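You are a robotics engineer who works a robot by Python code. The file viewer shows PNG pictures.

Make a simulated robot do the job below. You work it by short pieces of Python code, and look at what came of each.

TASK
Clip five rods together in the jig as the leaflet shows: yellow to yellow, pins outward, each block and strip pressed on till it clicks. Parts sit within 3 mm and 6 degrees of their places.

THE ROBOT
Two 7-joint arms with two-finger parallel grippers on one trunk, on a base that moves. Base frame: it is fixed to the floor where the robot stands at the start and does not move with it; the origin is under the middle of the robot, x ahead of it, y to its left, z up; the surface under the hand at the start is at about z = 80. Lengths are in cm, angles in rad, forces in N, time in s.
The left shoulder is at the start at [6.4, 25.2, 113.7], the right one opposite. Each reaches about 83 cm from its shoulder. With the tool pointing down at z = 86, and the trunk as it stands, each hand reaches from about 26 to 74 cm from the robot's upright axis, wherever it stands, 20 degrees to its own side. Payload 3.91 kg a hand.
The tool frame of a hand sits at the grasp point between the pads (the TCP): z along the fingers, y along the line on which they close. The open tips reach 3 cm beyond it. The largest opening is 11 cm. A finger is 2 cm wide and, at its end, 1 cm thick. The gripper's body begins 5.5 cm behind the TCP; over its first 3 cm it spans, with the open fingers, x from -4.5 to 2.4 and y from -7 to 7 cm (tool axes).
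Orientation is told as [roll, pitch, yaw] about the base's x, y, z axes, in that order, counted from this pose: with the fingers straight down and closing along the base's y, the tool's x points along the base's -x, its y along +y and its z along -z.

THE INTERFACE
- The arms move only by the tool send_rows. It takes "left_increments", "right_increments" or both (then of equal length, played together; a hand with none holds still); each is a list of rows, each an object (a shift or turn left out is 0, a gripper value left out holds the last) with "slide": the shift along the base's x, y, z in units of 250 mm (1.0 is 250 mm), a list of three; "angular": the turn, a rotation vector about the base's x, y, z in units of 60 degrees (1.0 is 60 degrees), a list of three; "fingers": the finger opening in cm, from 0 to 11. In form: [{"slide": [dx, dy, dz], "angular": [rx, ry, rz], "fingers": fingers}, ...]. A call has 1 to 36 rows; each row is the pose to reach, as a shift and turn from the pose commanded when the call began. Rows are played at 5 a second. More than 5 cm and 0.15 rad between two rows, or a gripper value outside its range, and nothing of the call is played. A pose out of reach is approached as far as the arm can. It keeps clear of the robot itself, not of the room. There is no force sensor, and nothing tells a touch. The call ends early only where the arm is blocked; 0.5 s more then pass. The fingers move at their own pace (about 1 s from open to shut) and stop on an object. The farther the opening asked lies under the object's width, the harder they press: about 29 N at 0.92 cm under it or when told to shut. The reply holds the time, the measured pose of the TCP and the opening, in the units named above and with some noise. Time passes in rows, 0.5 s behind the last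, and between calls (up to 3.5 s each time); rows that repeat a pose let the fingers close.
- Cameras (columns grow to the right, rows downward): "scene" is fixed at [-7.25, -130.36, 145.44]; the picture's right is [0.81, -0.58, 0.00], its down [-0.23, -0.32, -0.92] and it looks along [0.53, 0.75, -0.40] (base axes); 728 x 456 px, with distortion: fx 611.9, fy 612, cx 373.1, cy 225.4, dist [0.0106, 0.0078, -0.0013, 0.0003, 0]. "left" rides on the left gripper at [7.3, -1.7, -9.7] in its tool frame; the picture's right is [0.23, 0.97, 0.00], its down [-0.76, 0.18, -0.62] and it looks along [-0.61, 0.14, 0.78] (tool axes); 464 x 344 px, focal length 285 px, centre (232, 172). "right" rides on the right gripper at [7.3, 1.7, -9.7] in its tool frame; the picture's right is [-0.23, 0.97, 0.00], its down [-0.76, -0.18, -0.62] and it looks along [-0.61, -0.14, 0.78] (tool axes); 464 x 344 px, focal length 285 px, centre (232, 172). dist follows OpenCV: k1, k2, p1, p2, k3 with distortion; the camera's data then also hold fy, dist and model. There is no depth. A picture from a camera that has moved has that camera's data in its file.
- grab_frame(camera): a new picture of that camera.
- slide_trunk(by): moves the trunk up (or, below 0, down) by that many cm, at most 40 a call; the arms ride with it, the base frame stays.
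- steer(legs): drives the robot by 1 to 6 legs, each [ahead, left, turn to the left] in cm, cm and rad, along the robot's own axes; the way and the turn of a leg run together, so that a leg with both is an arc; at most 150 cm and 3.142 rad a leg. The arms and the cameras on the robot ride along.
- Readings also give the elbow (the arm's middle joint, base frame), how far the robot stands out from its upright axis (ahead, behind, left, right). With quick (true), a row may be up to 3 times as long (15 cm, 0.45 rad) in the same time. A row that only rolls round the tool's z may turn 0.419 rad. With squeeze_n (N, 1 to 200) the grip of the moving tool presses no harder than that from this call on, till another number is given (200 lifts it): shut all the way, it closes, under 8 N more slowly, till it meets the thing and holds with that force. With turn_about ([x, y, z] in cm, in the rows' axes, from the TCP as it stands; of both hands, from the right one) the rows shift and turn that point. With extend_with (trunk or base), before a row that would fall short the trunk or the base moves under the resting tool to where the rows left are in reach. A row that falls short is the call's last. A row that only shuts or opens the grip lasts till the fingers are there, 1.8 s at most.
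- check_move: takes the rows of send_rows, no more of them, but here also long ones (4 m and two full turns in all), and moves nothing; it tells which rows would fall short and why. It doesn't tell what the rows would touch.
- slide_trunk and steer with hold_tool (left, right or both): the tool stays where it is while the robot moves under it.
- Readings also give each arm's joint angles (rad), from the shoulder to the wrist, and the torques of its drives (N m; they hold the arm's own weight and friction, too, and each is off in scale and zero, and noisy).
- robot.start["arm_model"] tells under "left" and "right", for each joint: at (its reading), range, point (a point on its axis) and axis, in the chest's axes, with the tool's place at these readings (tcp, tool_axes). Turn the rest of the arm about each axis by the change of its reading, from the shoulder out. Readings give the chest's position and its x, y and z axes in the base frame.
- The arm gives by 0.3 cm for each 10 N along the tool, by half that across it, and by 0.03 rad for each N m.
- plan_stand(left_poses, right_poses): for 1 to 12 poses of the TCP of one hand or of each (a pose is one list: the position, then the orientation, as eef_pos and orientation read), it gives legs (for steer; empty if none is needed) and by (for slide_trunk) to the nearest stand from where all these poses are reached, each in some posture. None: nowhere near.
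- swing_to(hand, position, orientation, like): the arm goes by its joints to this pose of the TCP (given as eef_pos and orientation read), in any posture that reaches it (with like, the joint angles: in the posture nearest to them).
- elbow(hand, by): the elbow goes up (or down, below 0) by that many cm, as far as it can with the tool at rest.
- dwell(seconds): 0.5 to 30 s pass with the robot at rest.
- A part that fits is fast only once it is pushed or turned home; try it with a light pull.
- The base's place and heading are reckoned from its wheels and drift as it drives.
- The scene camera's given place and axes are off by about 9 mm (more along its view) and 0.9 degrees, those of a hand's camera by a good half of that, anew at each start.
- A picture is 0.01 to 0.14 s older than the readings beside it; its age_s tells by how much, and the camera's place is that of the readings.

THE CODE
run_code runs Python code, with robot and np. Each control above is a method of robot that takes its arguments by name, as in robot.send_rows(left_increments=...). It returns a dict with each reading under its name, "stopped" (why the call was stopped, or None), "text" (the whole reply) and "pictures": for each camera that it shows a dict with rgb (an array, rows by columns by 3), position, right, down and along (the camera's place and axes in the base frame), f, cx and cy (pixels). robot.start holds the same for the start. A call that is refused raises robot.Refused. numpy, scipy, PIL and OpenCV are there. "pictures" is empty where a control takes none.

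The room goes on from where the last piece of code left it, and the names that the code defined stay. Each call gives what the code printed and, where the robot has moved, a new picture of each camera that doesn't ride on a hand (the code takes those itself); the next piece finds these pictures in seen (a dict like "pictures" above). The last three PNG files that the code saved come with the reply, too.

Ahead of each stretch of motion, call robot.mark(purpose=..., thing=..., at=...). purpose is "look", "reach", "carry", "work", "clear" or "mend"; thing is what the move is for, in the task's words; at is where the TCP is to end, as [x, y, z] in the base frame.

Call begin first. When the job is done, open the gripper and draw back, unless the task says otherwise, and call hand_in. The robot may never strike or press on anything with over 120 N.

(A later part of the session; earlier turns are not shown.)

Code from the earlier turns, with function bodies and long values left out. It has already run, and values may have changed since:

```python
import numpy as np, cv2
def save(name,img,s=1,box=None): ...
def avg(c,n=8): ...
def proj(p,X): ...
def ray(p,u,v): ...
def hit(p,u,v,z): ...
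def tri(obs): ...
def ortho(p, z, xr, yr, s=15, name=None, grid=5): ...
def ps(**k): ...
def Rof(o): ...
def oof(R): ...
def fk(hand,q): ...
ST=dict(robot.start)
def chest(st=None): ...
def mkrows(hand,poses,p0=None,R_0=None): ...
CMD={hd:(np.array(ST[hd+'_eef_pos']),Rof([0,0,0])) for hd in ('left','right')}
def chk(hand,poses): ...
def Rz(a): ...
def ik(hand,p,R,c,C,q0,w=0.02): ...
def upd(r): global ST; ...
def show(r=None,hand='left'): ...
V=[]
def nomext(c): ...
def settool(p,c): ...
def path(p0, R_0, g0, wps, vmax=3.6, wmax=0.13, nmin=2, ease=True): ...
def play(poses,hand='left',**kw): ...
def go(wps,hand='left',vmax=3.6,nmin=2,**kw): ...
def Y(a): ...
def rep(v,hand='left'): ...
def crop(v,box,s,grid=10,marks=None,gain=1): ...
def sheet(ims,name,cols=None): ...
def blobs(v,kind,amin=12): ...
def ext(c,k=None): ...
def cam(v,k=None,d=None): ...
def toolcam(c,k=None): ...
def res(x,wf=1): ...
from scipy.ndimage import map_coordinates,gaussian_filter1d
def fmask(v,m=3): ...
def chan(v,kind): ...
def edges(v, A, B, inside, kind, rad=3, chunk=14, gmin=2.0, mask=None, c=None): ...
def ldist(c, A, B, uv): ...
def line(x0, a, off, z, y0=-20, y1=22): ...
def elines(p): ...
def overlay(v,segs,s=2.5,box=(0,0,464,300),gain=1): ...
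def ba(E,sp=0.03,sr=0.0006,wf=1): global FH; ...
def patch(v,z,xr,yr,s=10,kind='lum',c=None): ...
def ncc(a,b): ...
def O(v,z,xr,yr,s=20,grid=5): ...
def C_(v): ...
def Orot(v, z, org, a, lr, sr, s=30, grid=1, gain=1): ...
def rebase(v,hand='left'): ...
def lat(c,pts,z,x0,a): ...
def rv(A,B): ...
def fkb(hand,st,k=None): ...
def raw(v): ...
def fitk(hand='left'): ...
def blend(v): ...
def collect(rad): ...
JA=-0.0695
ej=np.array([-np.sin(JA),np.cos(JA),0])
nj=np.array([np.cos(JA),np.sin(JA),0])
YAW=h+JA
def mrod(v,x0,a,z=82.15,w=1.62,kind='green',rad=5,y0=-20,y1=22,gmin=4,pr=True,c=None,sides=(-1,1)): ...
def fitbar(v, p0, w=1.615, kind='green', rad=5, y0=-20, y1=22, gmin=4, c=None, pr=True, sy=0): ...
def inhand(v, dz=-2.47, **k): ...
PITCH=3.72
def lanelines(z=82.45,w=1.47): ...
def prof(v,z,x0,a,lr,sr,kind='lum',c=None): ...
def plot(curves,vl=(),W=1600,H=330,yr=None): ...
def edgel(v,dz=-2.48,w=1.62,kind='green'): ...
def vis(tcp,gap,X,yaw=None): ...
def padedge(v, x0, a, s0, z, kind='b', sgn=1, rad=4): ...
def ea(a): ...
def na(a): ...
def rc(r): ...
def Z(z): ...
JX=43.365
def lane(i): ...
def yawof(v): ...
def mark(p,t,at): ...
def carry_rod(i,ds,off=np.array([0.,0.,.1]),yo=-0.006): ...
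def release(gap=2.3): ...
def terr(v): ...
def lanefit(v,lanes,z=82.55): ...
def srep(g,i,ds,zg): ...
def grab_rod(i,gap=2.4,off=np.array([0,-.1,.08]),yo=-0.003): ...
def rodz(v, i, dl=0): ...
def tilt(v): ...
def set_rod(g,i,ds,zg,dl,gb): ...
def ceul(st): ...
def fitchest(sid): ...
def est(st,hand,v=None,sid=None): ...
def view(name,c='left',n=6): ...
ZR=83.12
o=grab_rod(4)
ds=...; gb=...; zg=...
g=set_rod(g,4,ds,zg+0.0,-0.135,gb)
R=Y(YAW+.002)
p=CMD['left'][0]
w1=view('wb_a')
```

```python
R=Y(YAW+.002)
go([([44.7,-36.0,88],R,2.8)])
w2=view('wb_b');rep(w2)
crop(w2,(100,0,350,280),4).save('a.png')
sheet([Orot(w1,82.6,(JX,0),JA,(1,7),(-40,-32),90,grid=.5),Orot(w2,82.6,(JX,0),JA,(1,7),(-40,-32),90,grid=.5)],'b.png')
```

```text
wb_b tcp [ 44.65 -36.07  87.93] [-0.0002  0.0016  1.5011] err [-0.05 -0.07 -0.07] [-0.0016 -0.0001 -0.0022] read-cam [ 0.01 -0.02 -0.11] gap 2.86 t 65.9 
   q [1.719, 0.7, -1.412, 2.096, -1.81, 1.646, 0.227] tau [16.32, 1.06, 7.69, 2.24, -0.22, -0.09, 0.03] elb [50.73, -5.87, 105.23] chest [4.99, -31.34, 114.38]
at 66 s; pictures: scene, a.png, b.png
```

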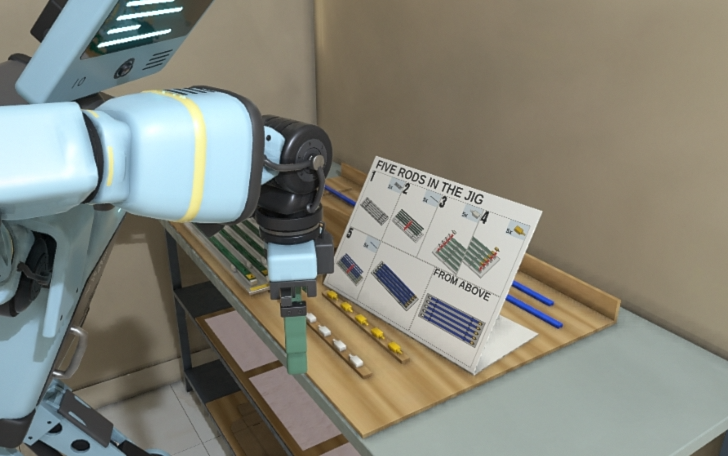

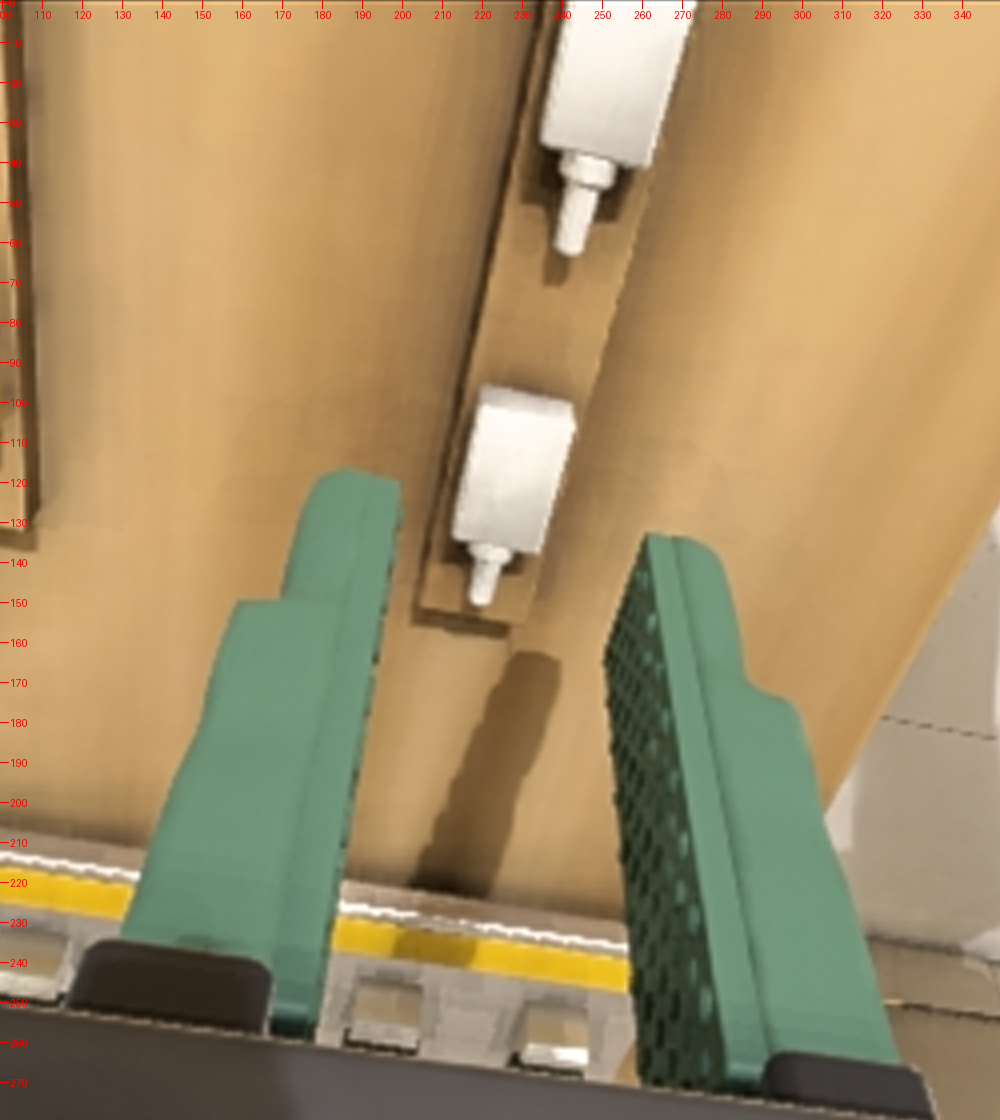

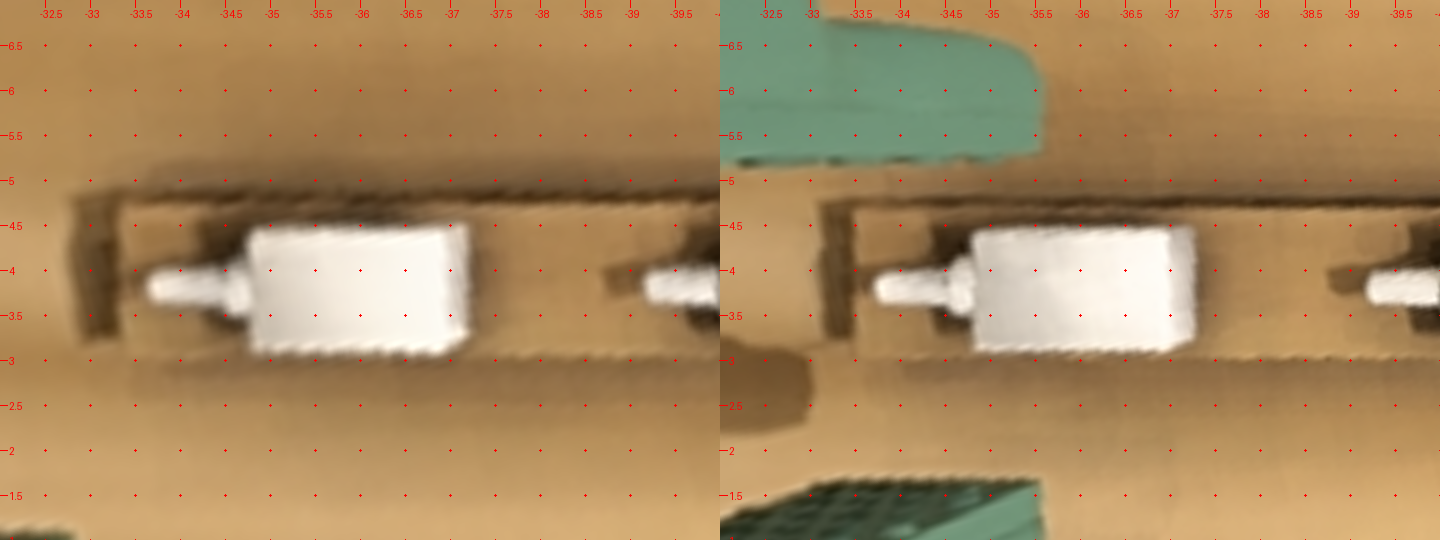

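```python
BD=dict(L=2.2,W=1.4,H=0.75)
def bedges(p,L,W,H):
    # p=[x,y,ztop,a]; silhouette edges seen from the -y side
    e,n=ea(p[3]),na(p[3]);o=np.array(p[:3]);q=lambda s,l,z=0:o+s*e+l*n+Z(z)
    return {'l-':(q(-L/2+.2,-W/2),q(L/2-.2,-W/2),n),'l+':(q(-L/2+.2,W/2),q(L/2-.2,W/2),-n),
            'far1':(q(L/2,-W/2+.1),q(L/2,-W/2+.35),-e),'far2':(q(L/2,W/2-.35),q(L/2,W/2-.1),-e),
            'bot':(q(-L/2,-W/2+.15,-H),q(-L/2,W/2-.15,-H),e)}
print(tri([(C_(w1),161.3,107),(C_(w2),104.5,132)]))
sheet([crop(w1,(135,85,175,120),16),crop(w2,(85,110,125,145),16),crop(w2,(205,88,250,123),16),crop(w1,(225,70,270,130),10)],'a.png',2)
for v in (w1,w2):
    print(v['name'],C_(v)['position'].round(2),((C_(v)['position']-[JX,0,0])@nj).round(2),((C_(v)['position']-[JX,0,0])@ej).round(2))
def sprof(v,z,l0,sr,kind='lum',hw=.3,x0=None):
    # profile along the lane
    c=C_(v);t=np.arange(*sr,.01);l=np.arange(-hw,hw,.03)
    X=np.array([JX if x0 is None else x0,0,z])+t[:,None,None]*ej+(l0+l[None,:,None])*nj;uv=proj(c,X)
    return t,map_coordinates(chan(v,kind),[uv[...,1],uv[...,0]],order=1,cval=np.nan).mean(1)
sheet([plot([sprof(v,82.35,l0,(-38.5,-33),'b',.12) for v in (w1,w2) for l0 in (3.3,3.77)],np.arange(-38.5,-33,.25)),plot([prof(v,82.35,JX,JA,(2.5,5.2),(-36.5,-35),'b') for v in (w1,w2)],np.arange(2.5,5.2,.1))],'b.png',1)
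```

```text
(array([ 51.8140545 , -33.76013049,  82.10536202]), [array([-0.3, -0.7]), array([0.5, 0.9])])
wb_a [ 47.57 -45.94 105.22] 7.38 -45.54
wb_b [ 45.72 -43.96  97.06] 5.4 -43.69
at 66 s; pictures: a.png, b.png
```

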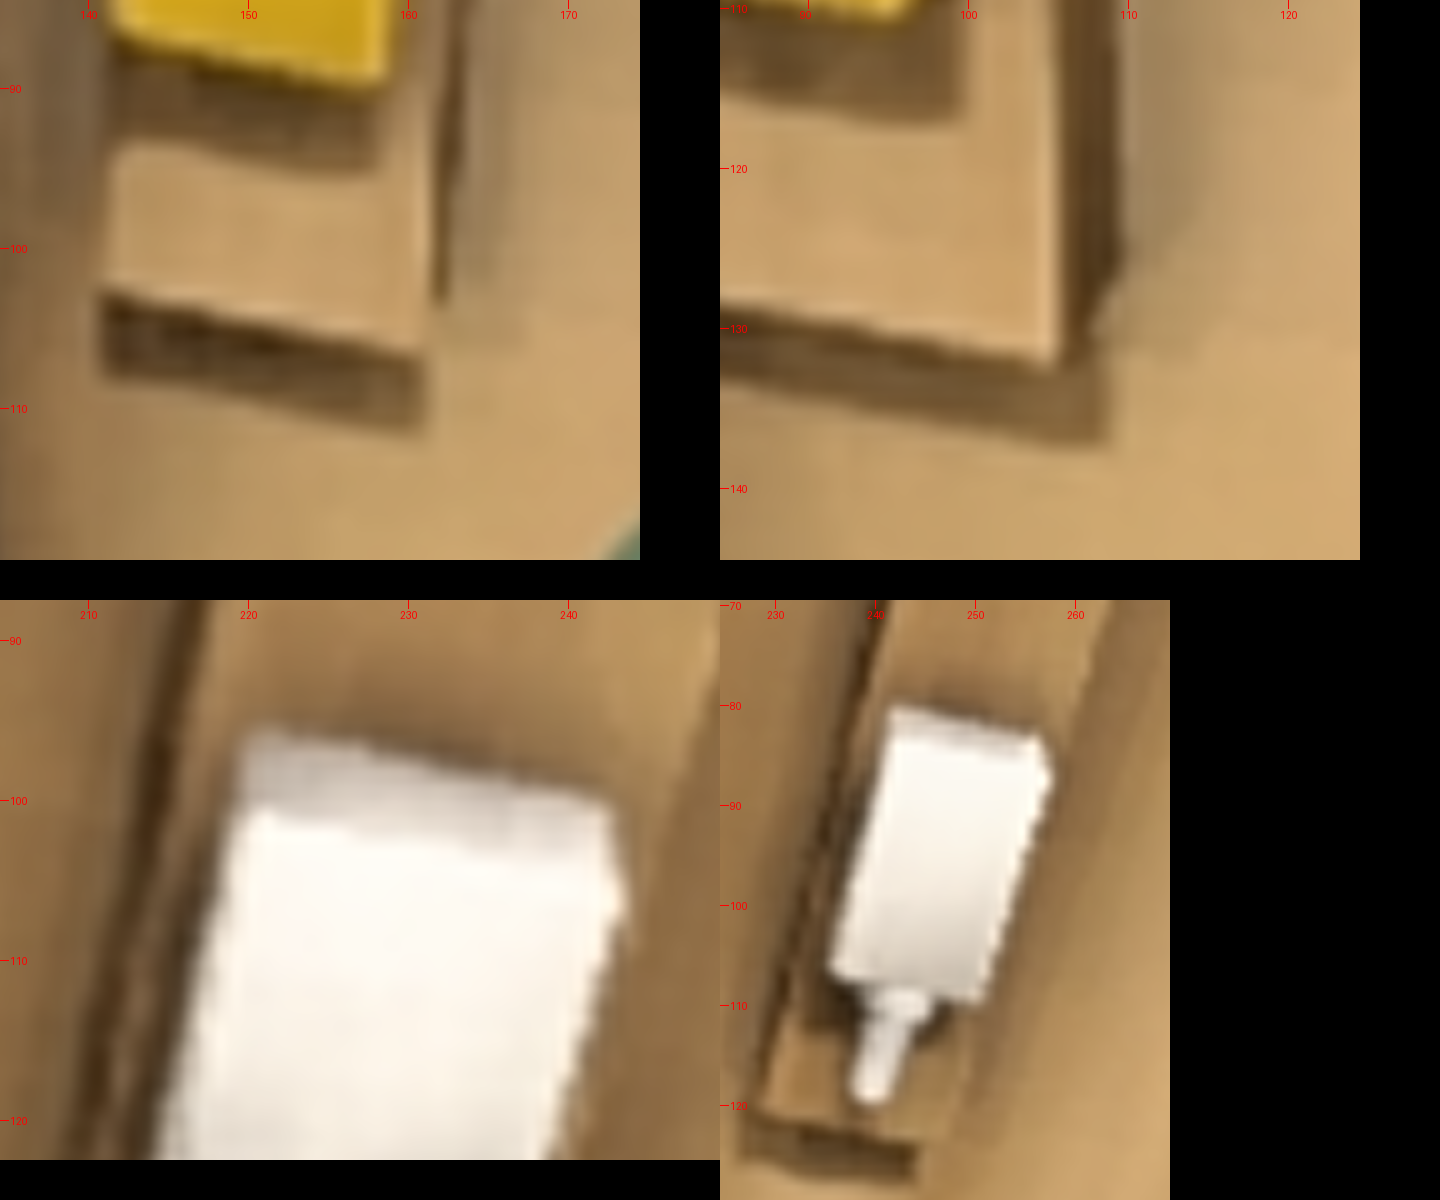

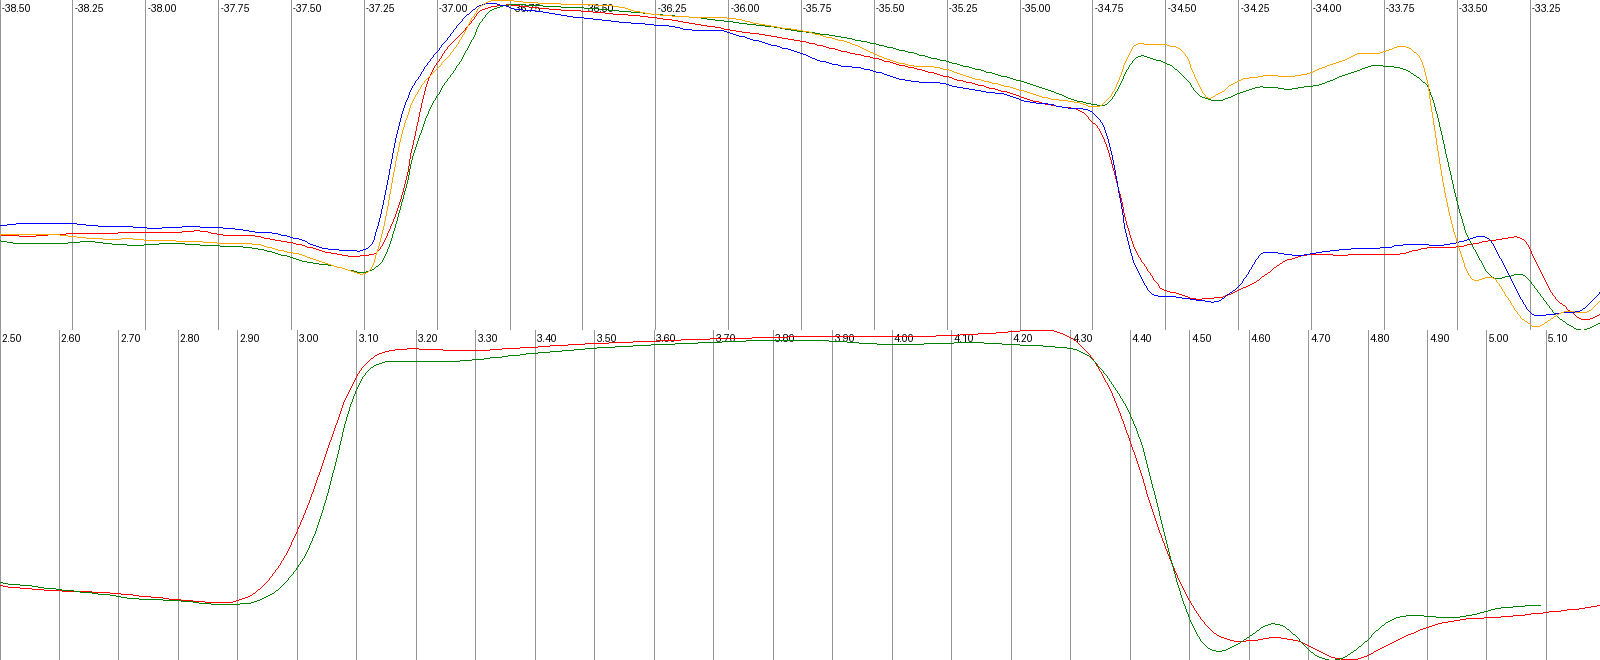

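```python
def J(l,s,z=0): return np.array([JX,0,0])+l*nj+s*ej+Z(z)
def LS(p): d=np.array(p)-[JX,0,0];return np.array([d@nj,d@ej,d[2]])
B=J(3.745,-35.74);e=terr(w2)
go([([B[0]-e[0],B[1]-e[1],84.92],CMD['left'][1],2.3)],vmax=1.8)
g=view('b_at');rep(g);print(LS(g['tcp']))
play([(*CMD['left'],0.3)])
gb=view('b_grip');rep(gb);print(LS(gb['tcp']))
sheet([crop(g,(190,85,280,200),8),crop(gb,(190,85,280,200),8)],'a.png')
sheet([Orot(v,82.35,(JX,0),JA,(2,5.5),(-38,-33),140,grid=.5) for v in (g,gb)],'b.png')
```

```text
b_at tcp [ 44.68 -35.99  85.03] [0.0013 0.0009 1.5006] err [ 0.01 -0.15  0.11] [-0.0008  0.0013 -0.0027] read-cam [-0.09  0.03 -0.04] gap 2.26 t 66.9 
   q [1.67, 0.7, -1.445, 2.072, -1.873, 1.602, 0.209] tau [16.28, 0.57, 7.88, 2.35, -0.22, -0.01, 0.03] elb [50.51, -5.68, 103.64] chest [4.98, -31.35, 114.38]
[  3.81155877 -35.81025253  85.02841155]
b_grip tcp [ 44.7  -35.99  85.03] [0.0008 0.0016 1.5006] err [ 0.03 -0.15  0.11] [-0.0015  0.0009 -0.0027] read-cam [-0.11  0.03 -0.04] gap 1.27 t 67.5 
   q [1.67, 0.7, -1.445, 2.072, -1.874, 1.602, 0.209] tau [16.45, 0.52, 7.98, 2.37, -0.12, 0.01, -0.01] elb [50.51, -5.68, 103.64] chest [4.99, -31.34, 114.38]
[  3.82846793 -35.81290102  85.03090724]
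at 68 s; pictures: scene, a.png, b.png
```

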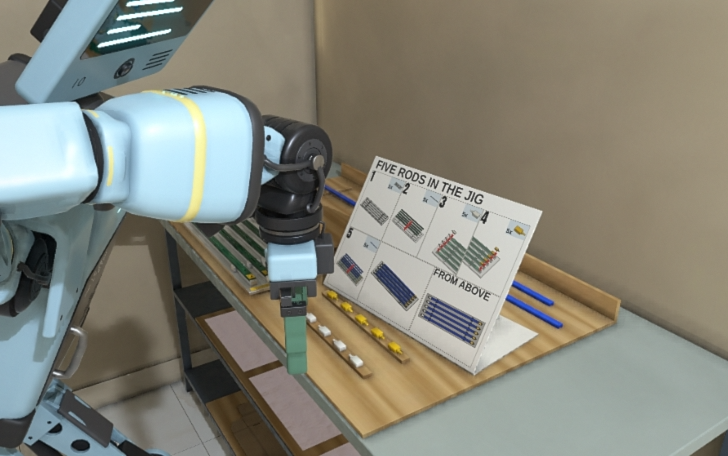

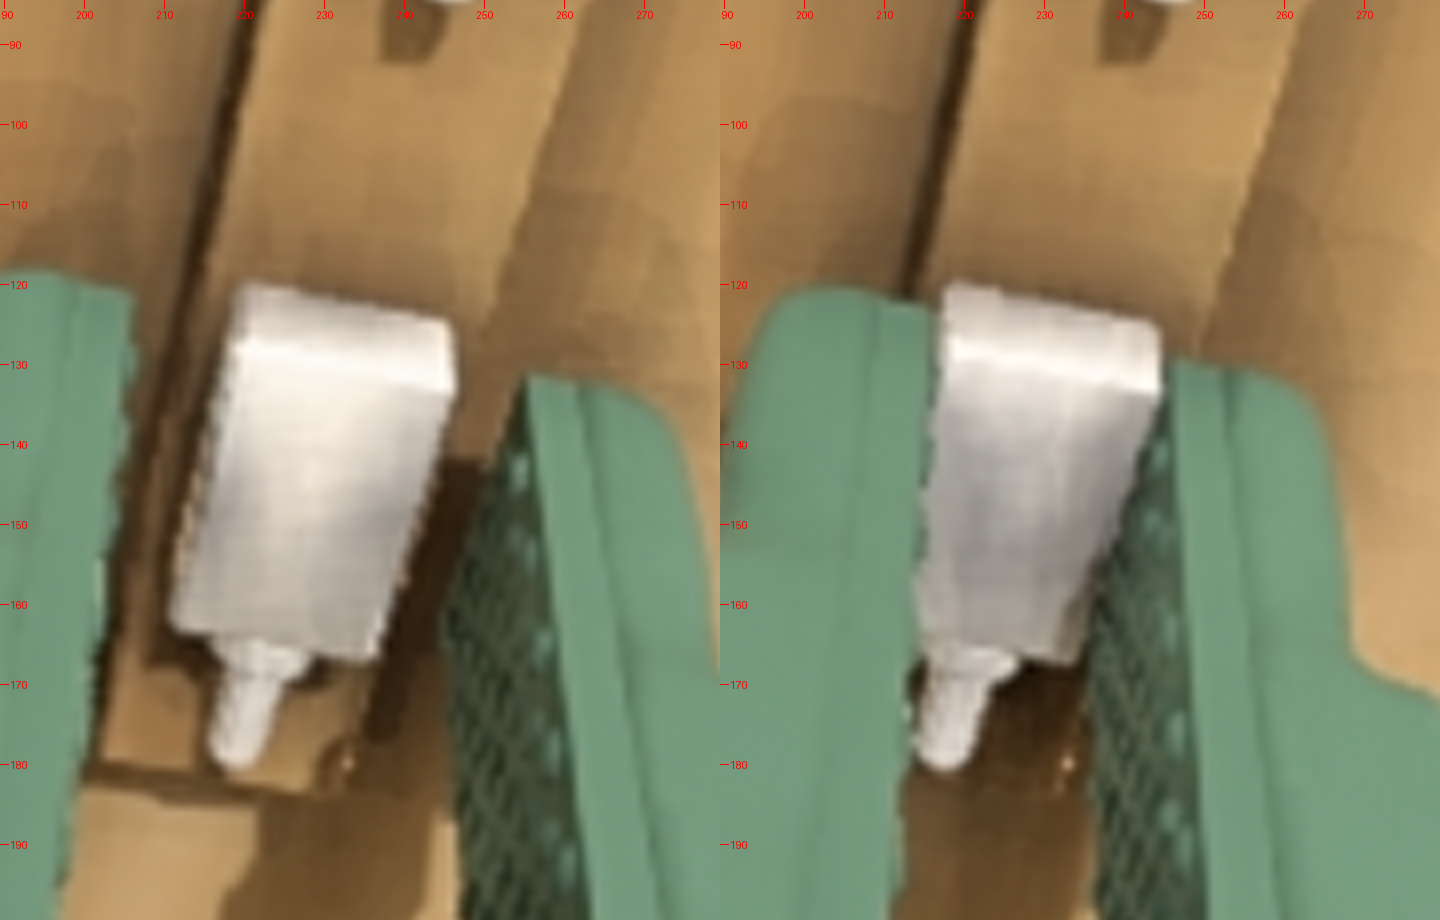

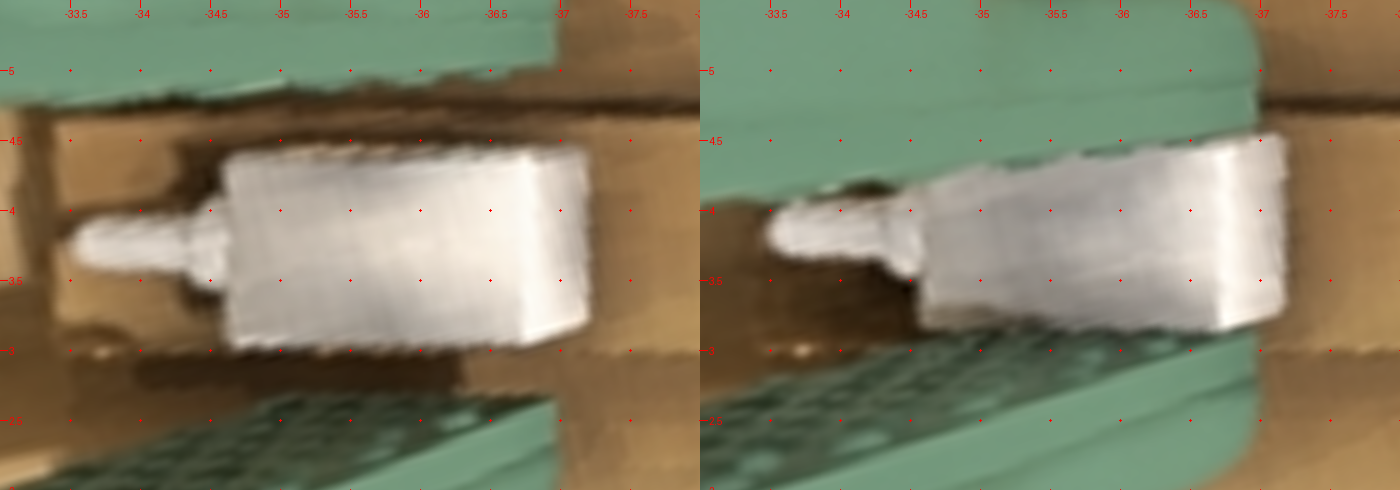

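```python
HB=dict(ds=0.14,dl=0.015,dz=3.43)
Rb=Y(YAW+.002)
def carry_white(i,HB,off=np.array([0,-.1,.15]),sp=27.0,dl=-0.06):
    p=CMD['left'][0];T=J(i*PITCH+dl-HB['dl'],sp-HB['ds'])-off
    mark('carry','white block',T+Z(ZR+HB['dz']))
    xm=max(49,(p[0]+T[0])/2)
    go([(p+Z(2.0),Rb,None),([p[0]+1.2,p[1]+5,89.8],Rb,None),([xm,-10,90.3],Rb,None),([T[0]+(1 if i==0 else -.3),T[1]-6,89.6],Rb,None),(T+Z(ZR+HB['dz']+1.6),Rb,None)],vmax=4.4)
    g=view('b_hov');rep(g);print(LS(g['tcp']))
    return g
g=carry_white(0,HB)
crop(g,(0,0,464,300),3).save('a.png')
Orot(g,ZR,(JX,0),JA,(-2,17),(20,34),60,grid=1).save('b.png')
```

```text
b_hov tcp [44.88 26.9  88.09] [-0.0021  0.0013  1.501 ] err [-0.27 -0.    0.09] [-0.0014 -0.002  -0.0023] read-cam [ 0.01 -0.04  0.02] gap 1.29 t 71.6 
   q [1.717, 2.243, -1.707, 1.745, -1.428, 1.155, -1.681] tau [-4.36, 6.03, 7.97, -1.06, -0.18, -0.03, -0.04] elb [16.56, 22.83, 119.04] chest [4.98, -31.36, 114.54]
[-0.35174621 26.93651962 88.08554902]
at 72 s; pictures: scene, a.png, b.png
```

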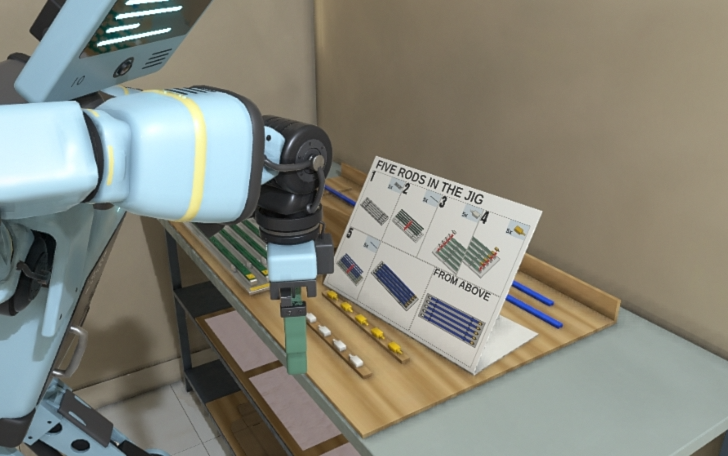

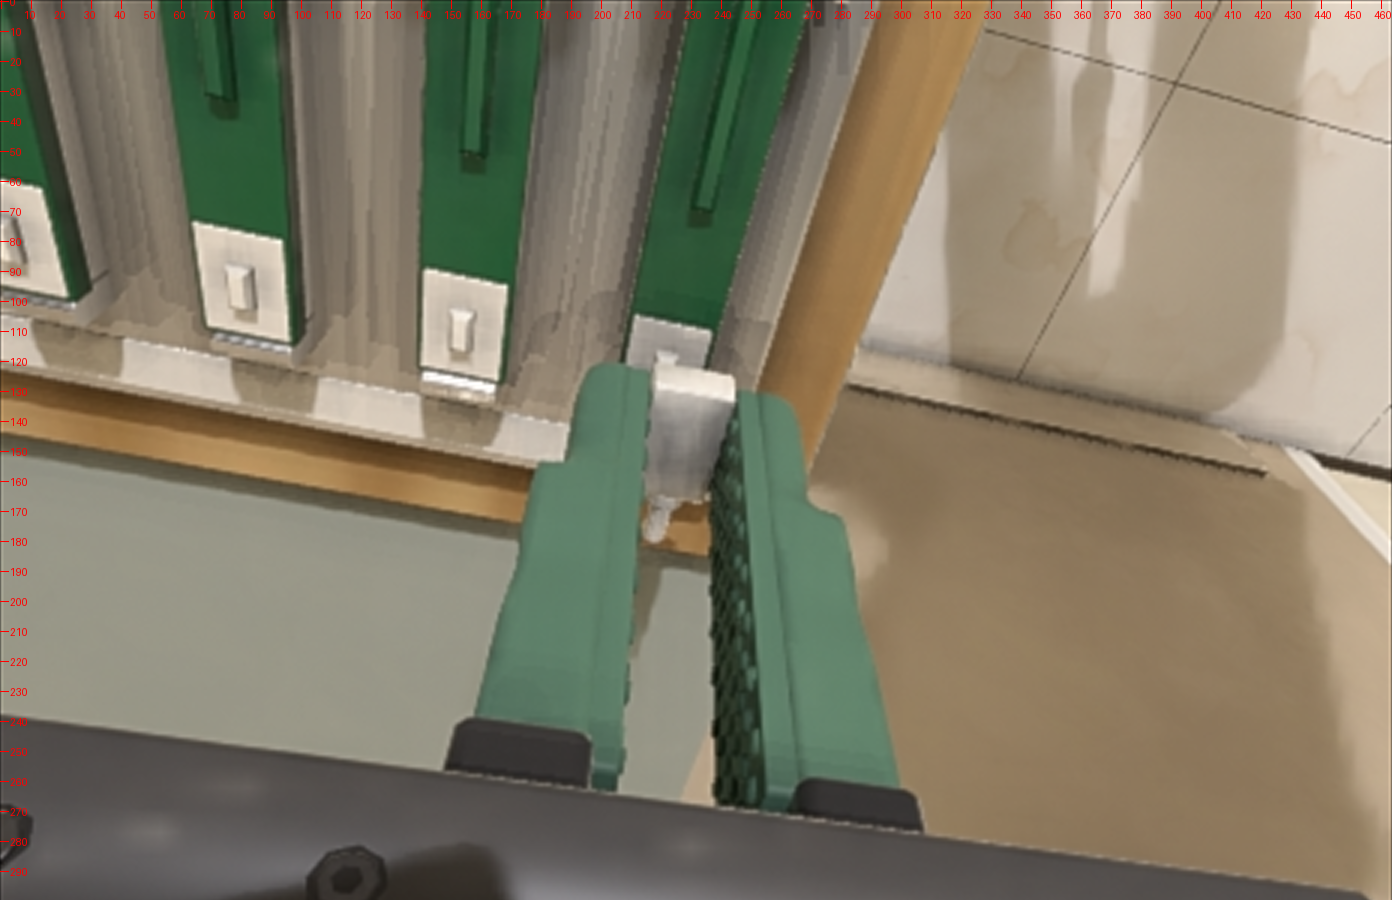

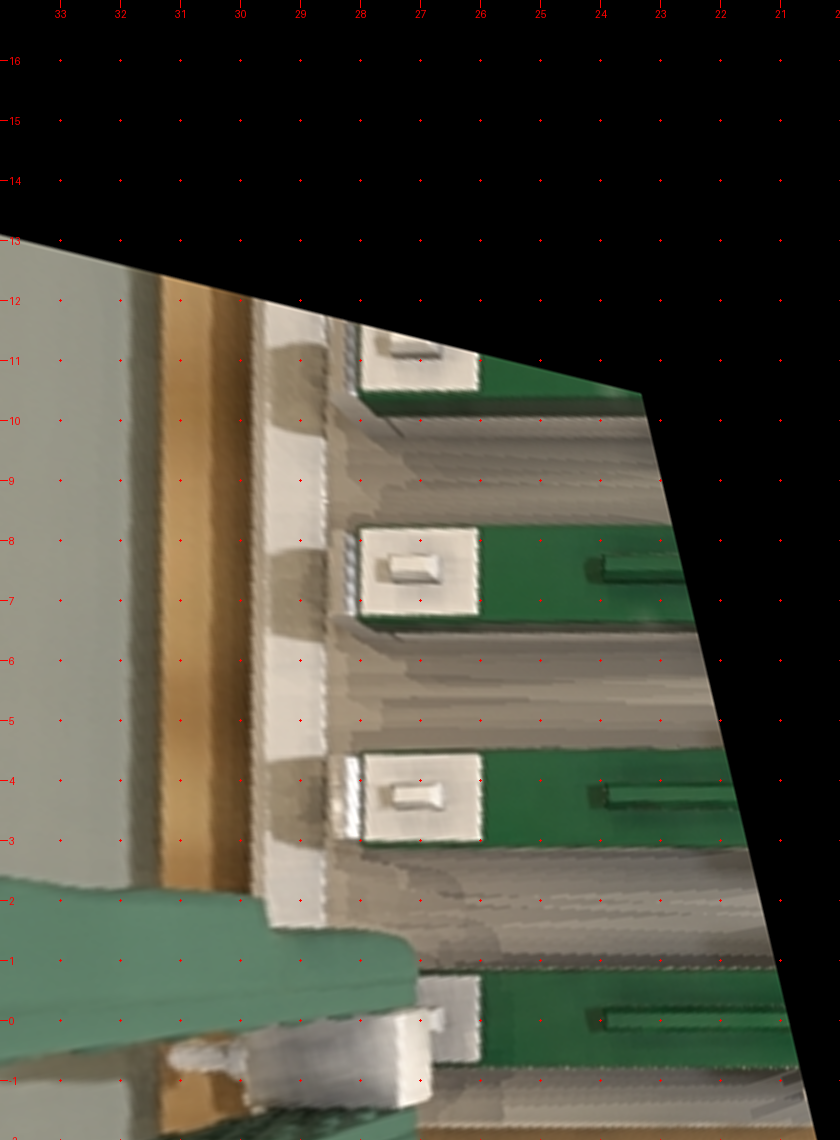

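```python
def mwhite(v,i,pr=True):
    x0,a,w=mrod(v,JX+i*PITCH/np.cos(JA),JA,z=ZR,y0=17,y1=25.2-i*PITCH*0.07,rad=7,pr=False)
    pe=np.array([x0,0,0])+(24-i*PITCH*.07)*ea(a);l=LS(pe)[0]
    o=J(l,26.0,ZR);pts=edges(v,o-.5*nj,o+.5*nj,ej,'b',rad=4,c=C_(v),mask=fmask(v,0),chunk=100,gmin=8)
    sb=LS(hit(C_(v),*pts[0],ZR))[1] if pts else np.nan
    if pr: print('   pad',i+1,'l %.3f (%.3f) boundary %.3f w %.3f'%(l,l-i*PITCH,sb,w))
    return l,sb+1.0
def bpos(v,HB):
    p=v['tcp']+v['R'][:,2]*HB['dz']+HB['ds']*ej+HB['dl']*nj
    return LS(p)
def nudge(d,z,R=None,n=None):
    p,Rc=CMD['left'];R=Rc if R is None else R;q=p+d[0]*nj+d[1]*ej;q[2]=z
    if n is None: n=3 if abs(z-p[2])>.6 else 2
    rows=[]
    for k in range(1,n+1):
        f=min(1,k/max(1,n-1));x=p+(q-p)*f;x[2]=p[2]+(z-p[2])*k/n;rows.append((x,R,None))
    play(rows)
for i in range(3): mwhite(g,i)
tl,ts=mwhite(g,0);b=bpos(g,HB);print('block',b)
nudge([tl-b[0],ts-b[1]],ZR+HB['dz']+0.6-0.1)
g=view('b_low');rep(g);mwhite(g,1);tl,ts=mwhite(g,0);b=bpos(g,HB);print('block',b,'to go',tl-b[0],ts-b[1])
crop(g,(120,70,300,200),7).save('a.png')
```

```text
pad 1 l 0.022 (0.022) boundary 25.997 w 1.611
   pad 2 l 3.698 (-0.022) boundary 25.971 w 1.614
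   pad 3 l 7.442 (0.002) boundary 26.030 w 1.611
   pad 1 l 0.022 (0.022) boundary 25.997 w 1.611
block [-0.32951378 27.0720442  84.65555957]
b_low tcp [45.36 26.66 87.17] [-0.0025  0.0004  1.5003] err [-0.14 -0.14  0.12] [-0.0005 -0.0024 -0.0029] read-cam [-0.02 -0.01 -0.1 ] gap 1.29 t 72.7 
   q [1.719, 2.22, -1.728, 1.735, -1.433, 1.133, -1.672] tau [-3.17, 5.31, 7.58, -1.23, -0.02, -0.03, -0.03] elb [17.14, 22.98, 118.96] chest [4.98, -31.36, 114.55]
   pad 2 l 3.734 (0.014) boundary 25.883 w 1.613
   pad 1 l 0.063 (0.063) boundary 25.911 w 1.607
block [ 0.16529434 26.87231306 83.73772611] to go -0.10278977580435042 0.038406810574102224
at 73 s; pictures: scene, a.png
```

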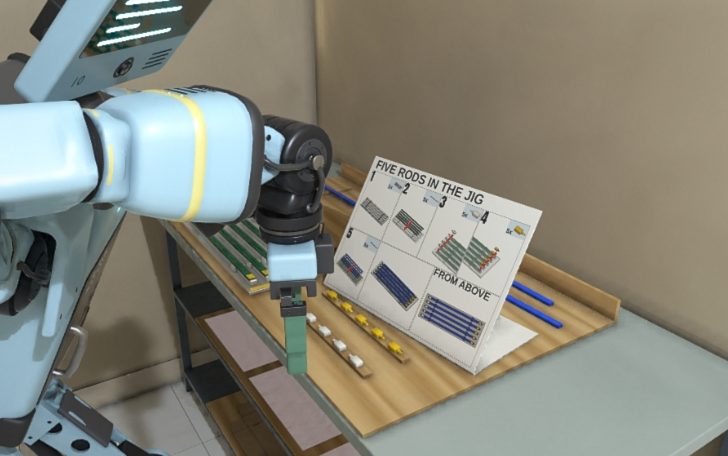

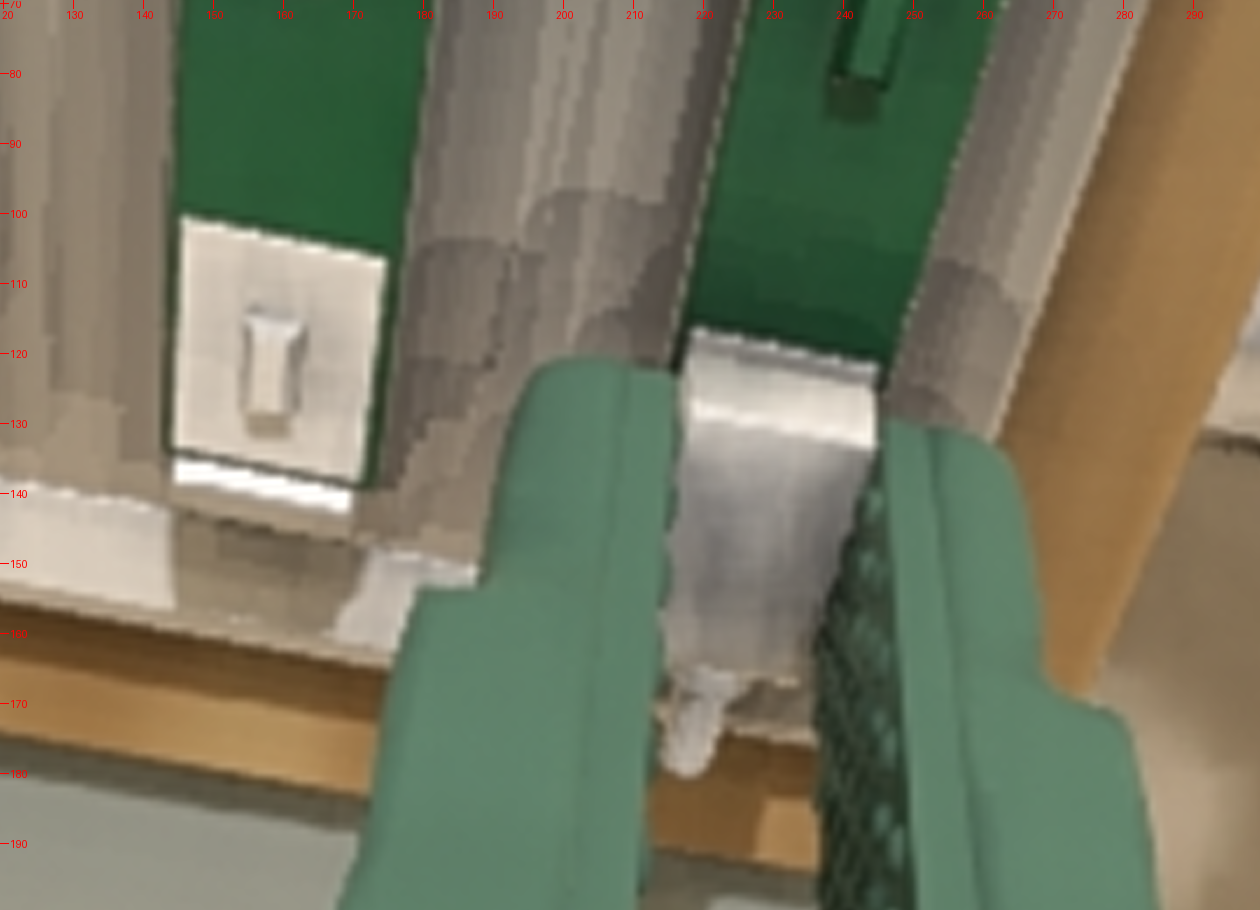

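```python
mark('work','white block',J(tl,ts,ZR+HB['dz']))
def brep(name):
    g=view(name);b=bpos(g,HB);print(name,'block l %.3f s %.3f over seat %.3f'%(b[0],b[1],b[2]-ZR),'err',terr(g).round(2),'tilt',tilt(g).round(4),'gap',ST['left_finger_gap'],'tau',ST['left_joint torques']);return g
nudge([tl-b[0],ts-b[1]],ZR+HB['dz']-0.25,n=3)
g1=brep('p1');mwhite(g1,0);mwhite(g1,1)
crop(g1,(120,70,300,200),7).save('a.png')
```

```text
p1 block l 0.077 s 26.951 over seat 0.108 err [-0.12 -0.11  0.36] tilt [ 0.0003 -0.0033] gap 1.29 tau [-4.17, 5.29, 5.53, -0.94, -0.07, -0.04, -0.02]
   pad 1 l 0.041 (0.041) boundary 25.911 w 1.613
   pad 2 l 3.726 (0.006) boundary 25.971 w 1.612
at 73 s; pictures: scene, a.png
```

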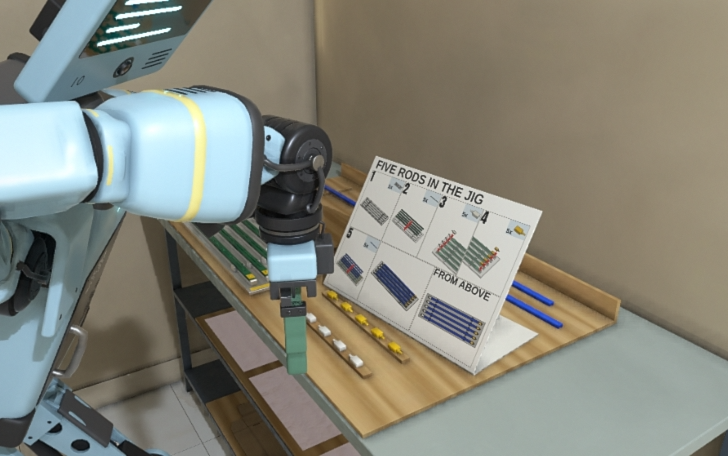

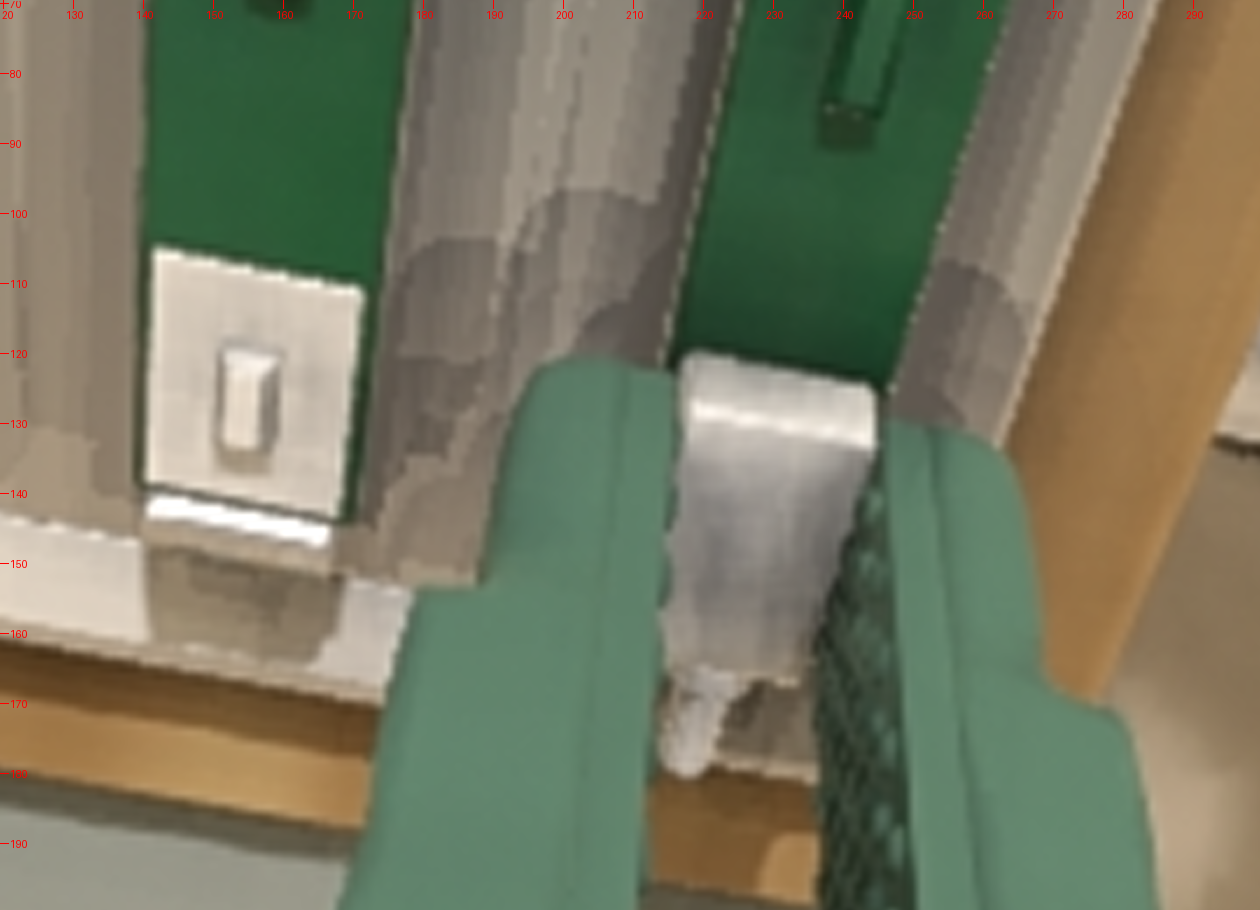

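```python
nudge([0,0],ZR+HB['dz']-0.9,n=3)
g2=brep('p2');mwhite(g2,0);mwhite(g2,1)
sheet([crop(g1,(190,95,270,190),9),crop(g2,(190,95,270,190),9)],'a.png')
```

```text
p2 block l 0.126 s 26.923 over seat 0.015 err [-0.09 -0.15  0.91] tilt [ 0.0026 -0.0074] gap 1.29 tau [-5.06, 1.43, 0.66, 0.11, -0.03, -0.23, 0.04]
   pad 1 l 0.100 (0.100) boundary 25.830 w 1.600
   pad 2 l 3.759 (0.039) boundary 25.899 w 1.605
at 74 s; pictures: scene, a.png
```

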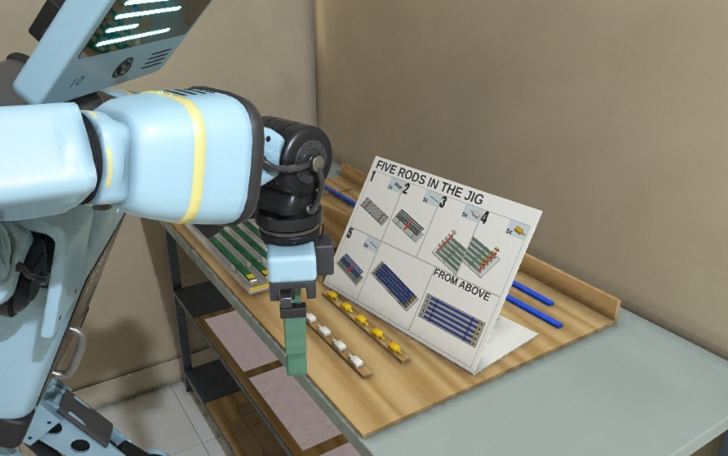

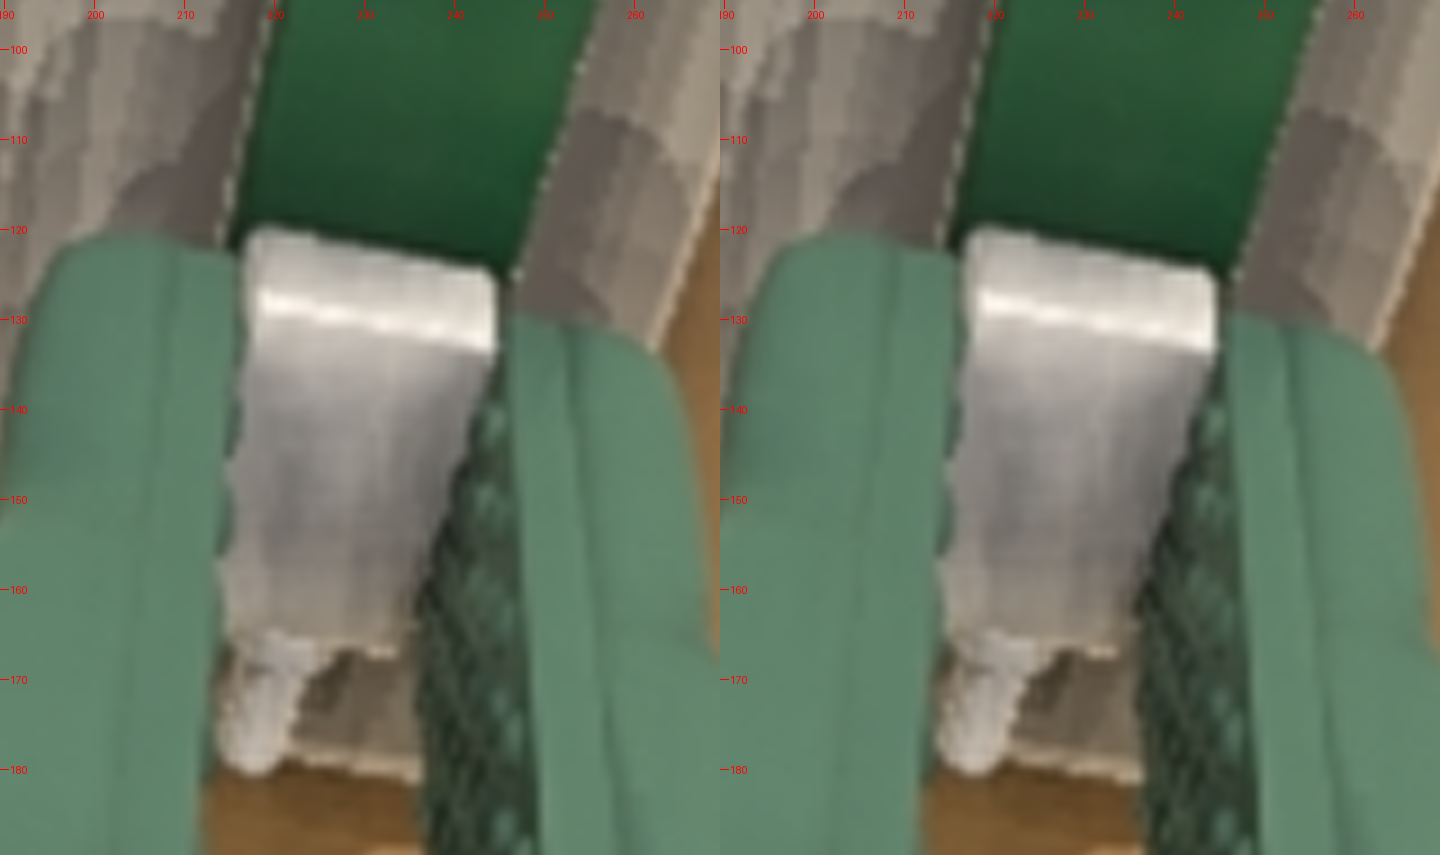

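```python
nudge([0,0],ZR+HB['dz']+0.5,n=3)
g3=brep('pull');mwhite(g3,0);mwhite(g3,1)
sheet([crop(g1,(130,60,280,190),6),crop(g3,(130,60,280,190),6)],'a.png')
```

```text
pull block l 0.046 s 27.022 over seat 0.531 err [-0.15 -0.04  0.03] tilt [ 0.0019 -0.0027] gap 1.29 tau [-4.1, 5.72, 8.17, -1.15, -0.02, 0.08, -0.01]
   pad 1 l -0.035 (-0.035) boundary 26.212 w 1.660
   pad 2 l 3.743 (0.023) boundary 25.928 w 1.608
at 75 s; pictures: scene, a.png
```

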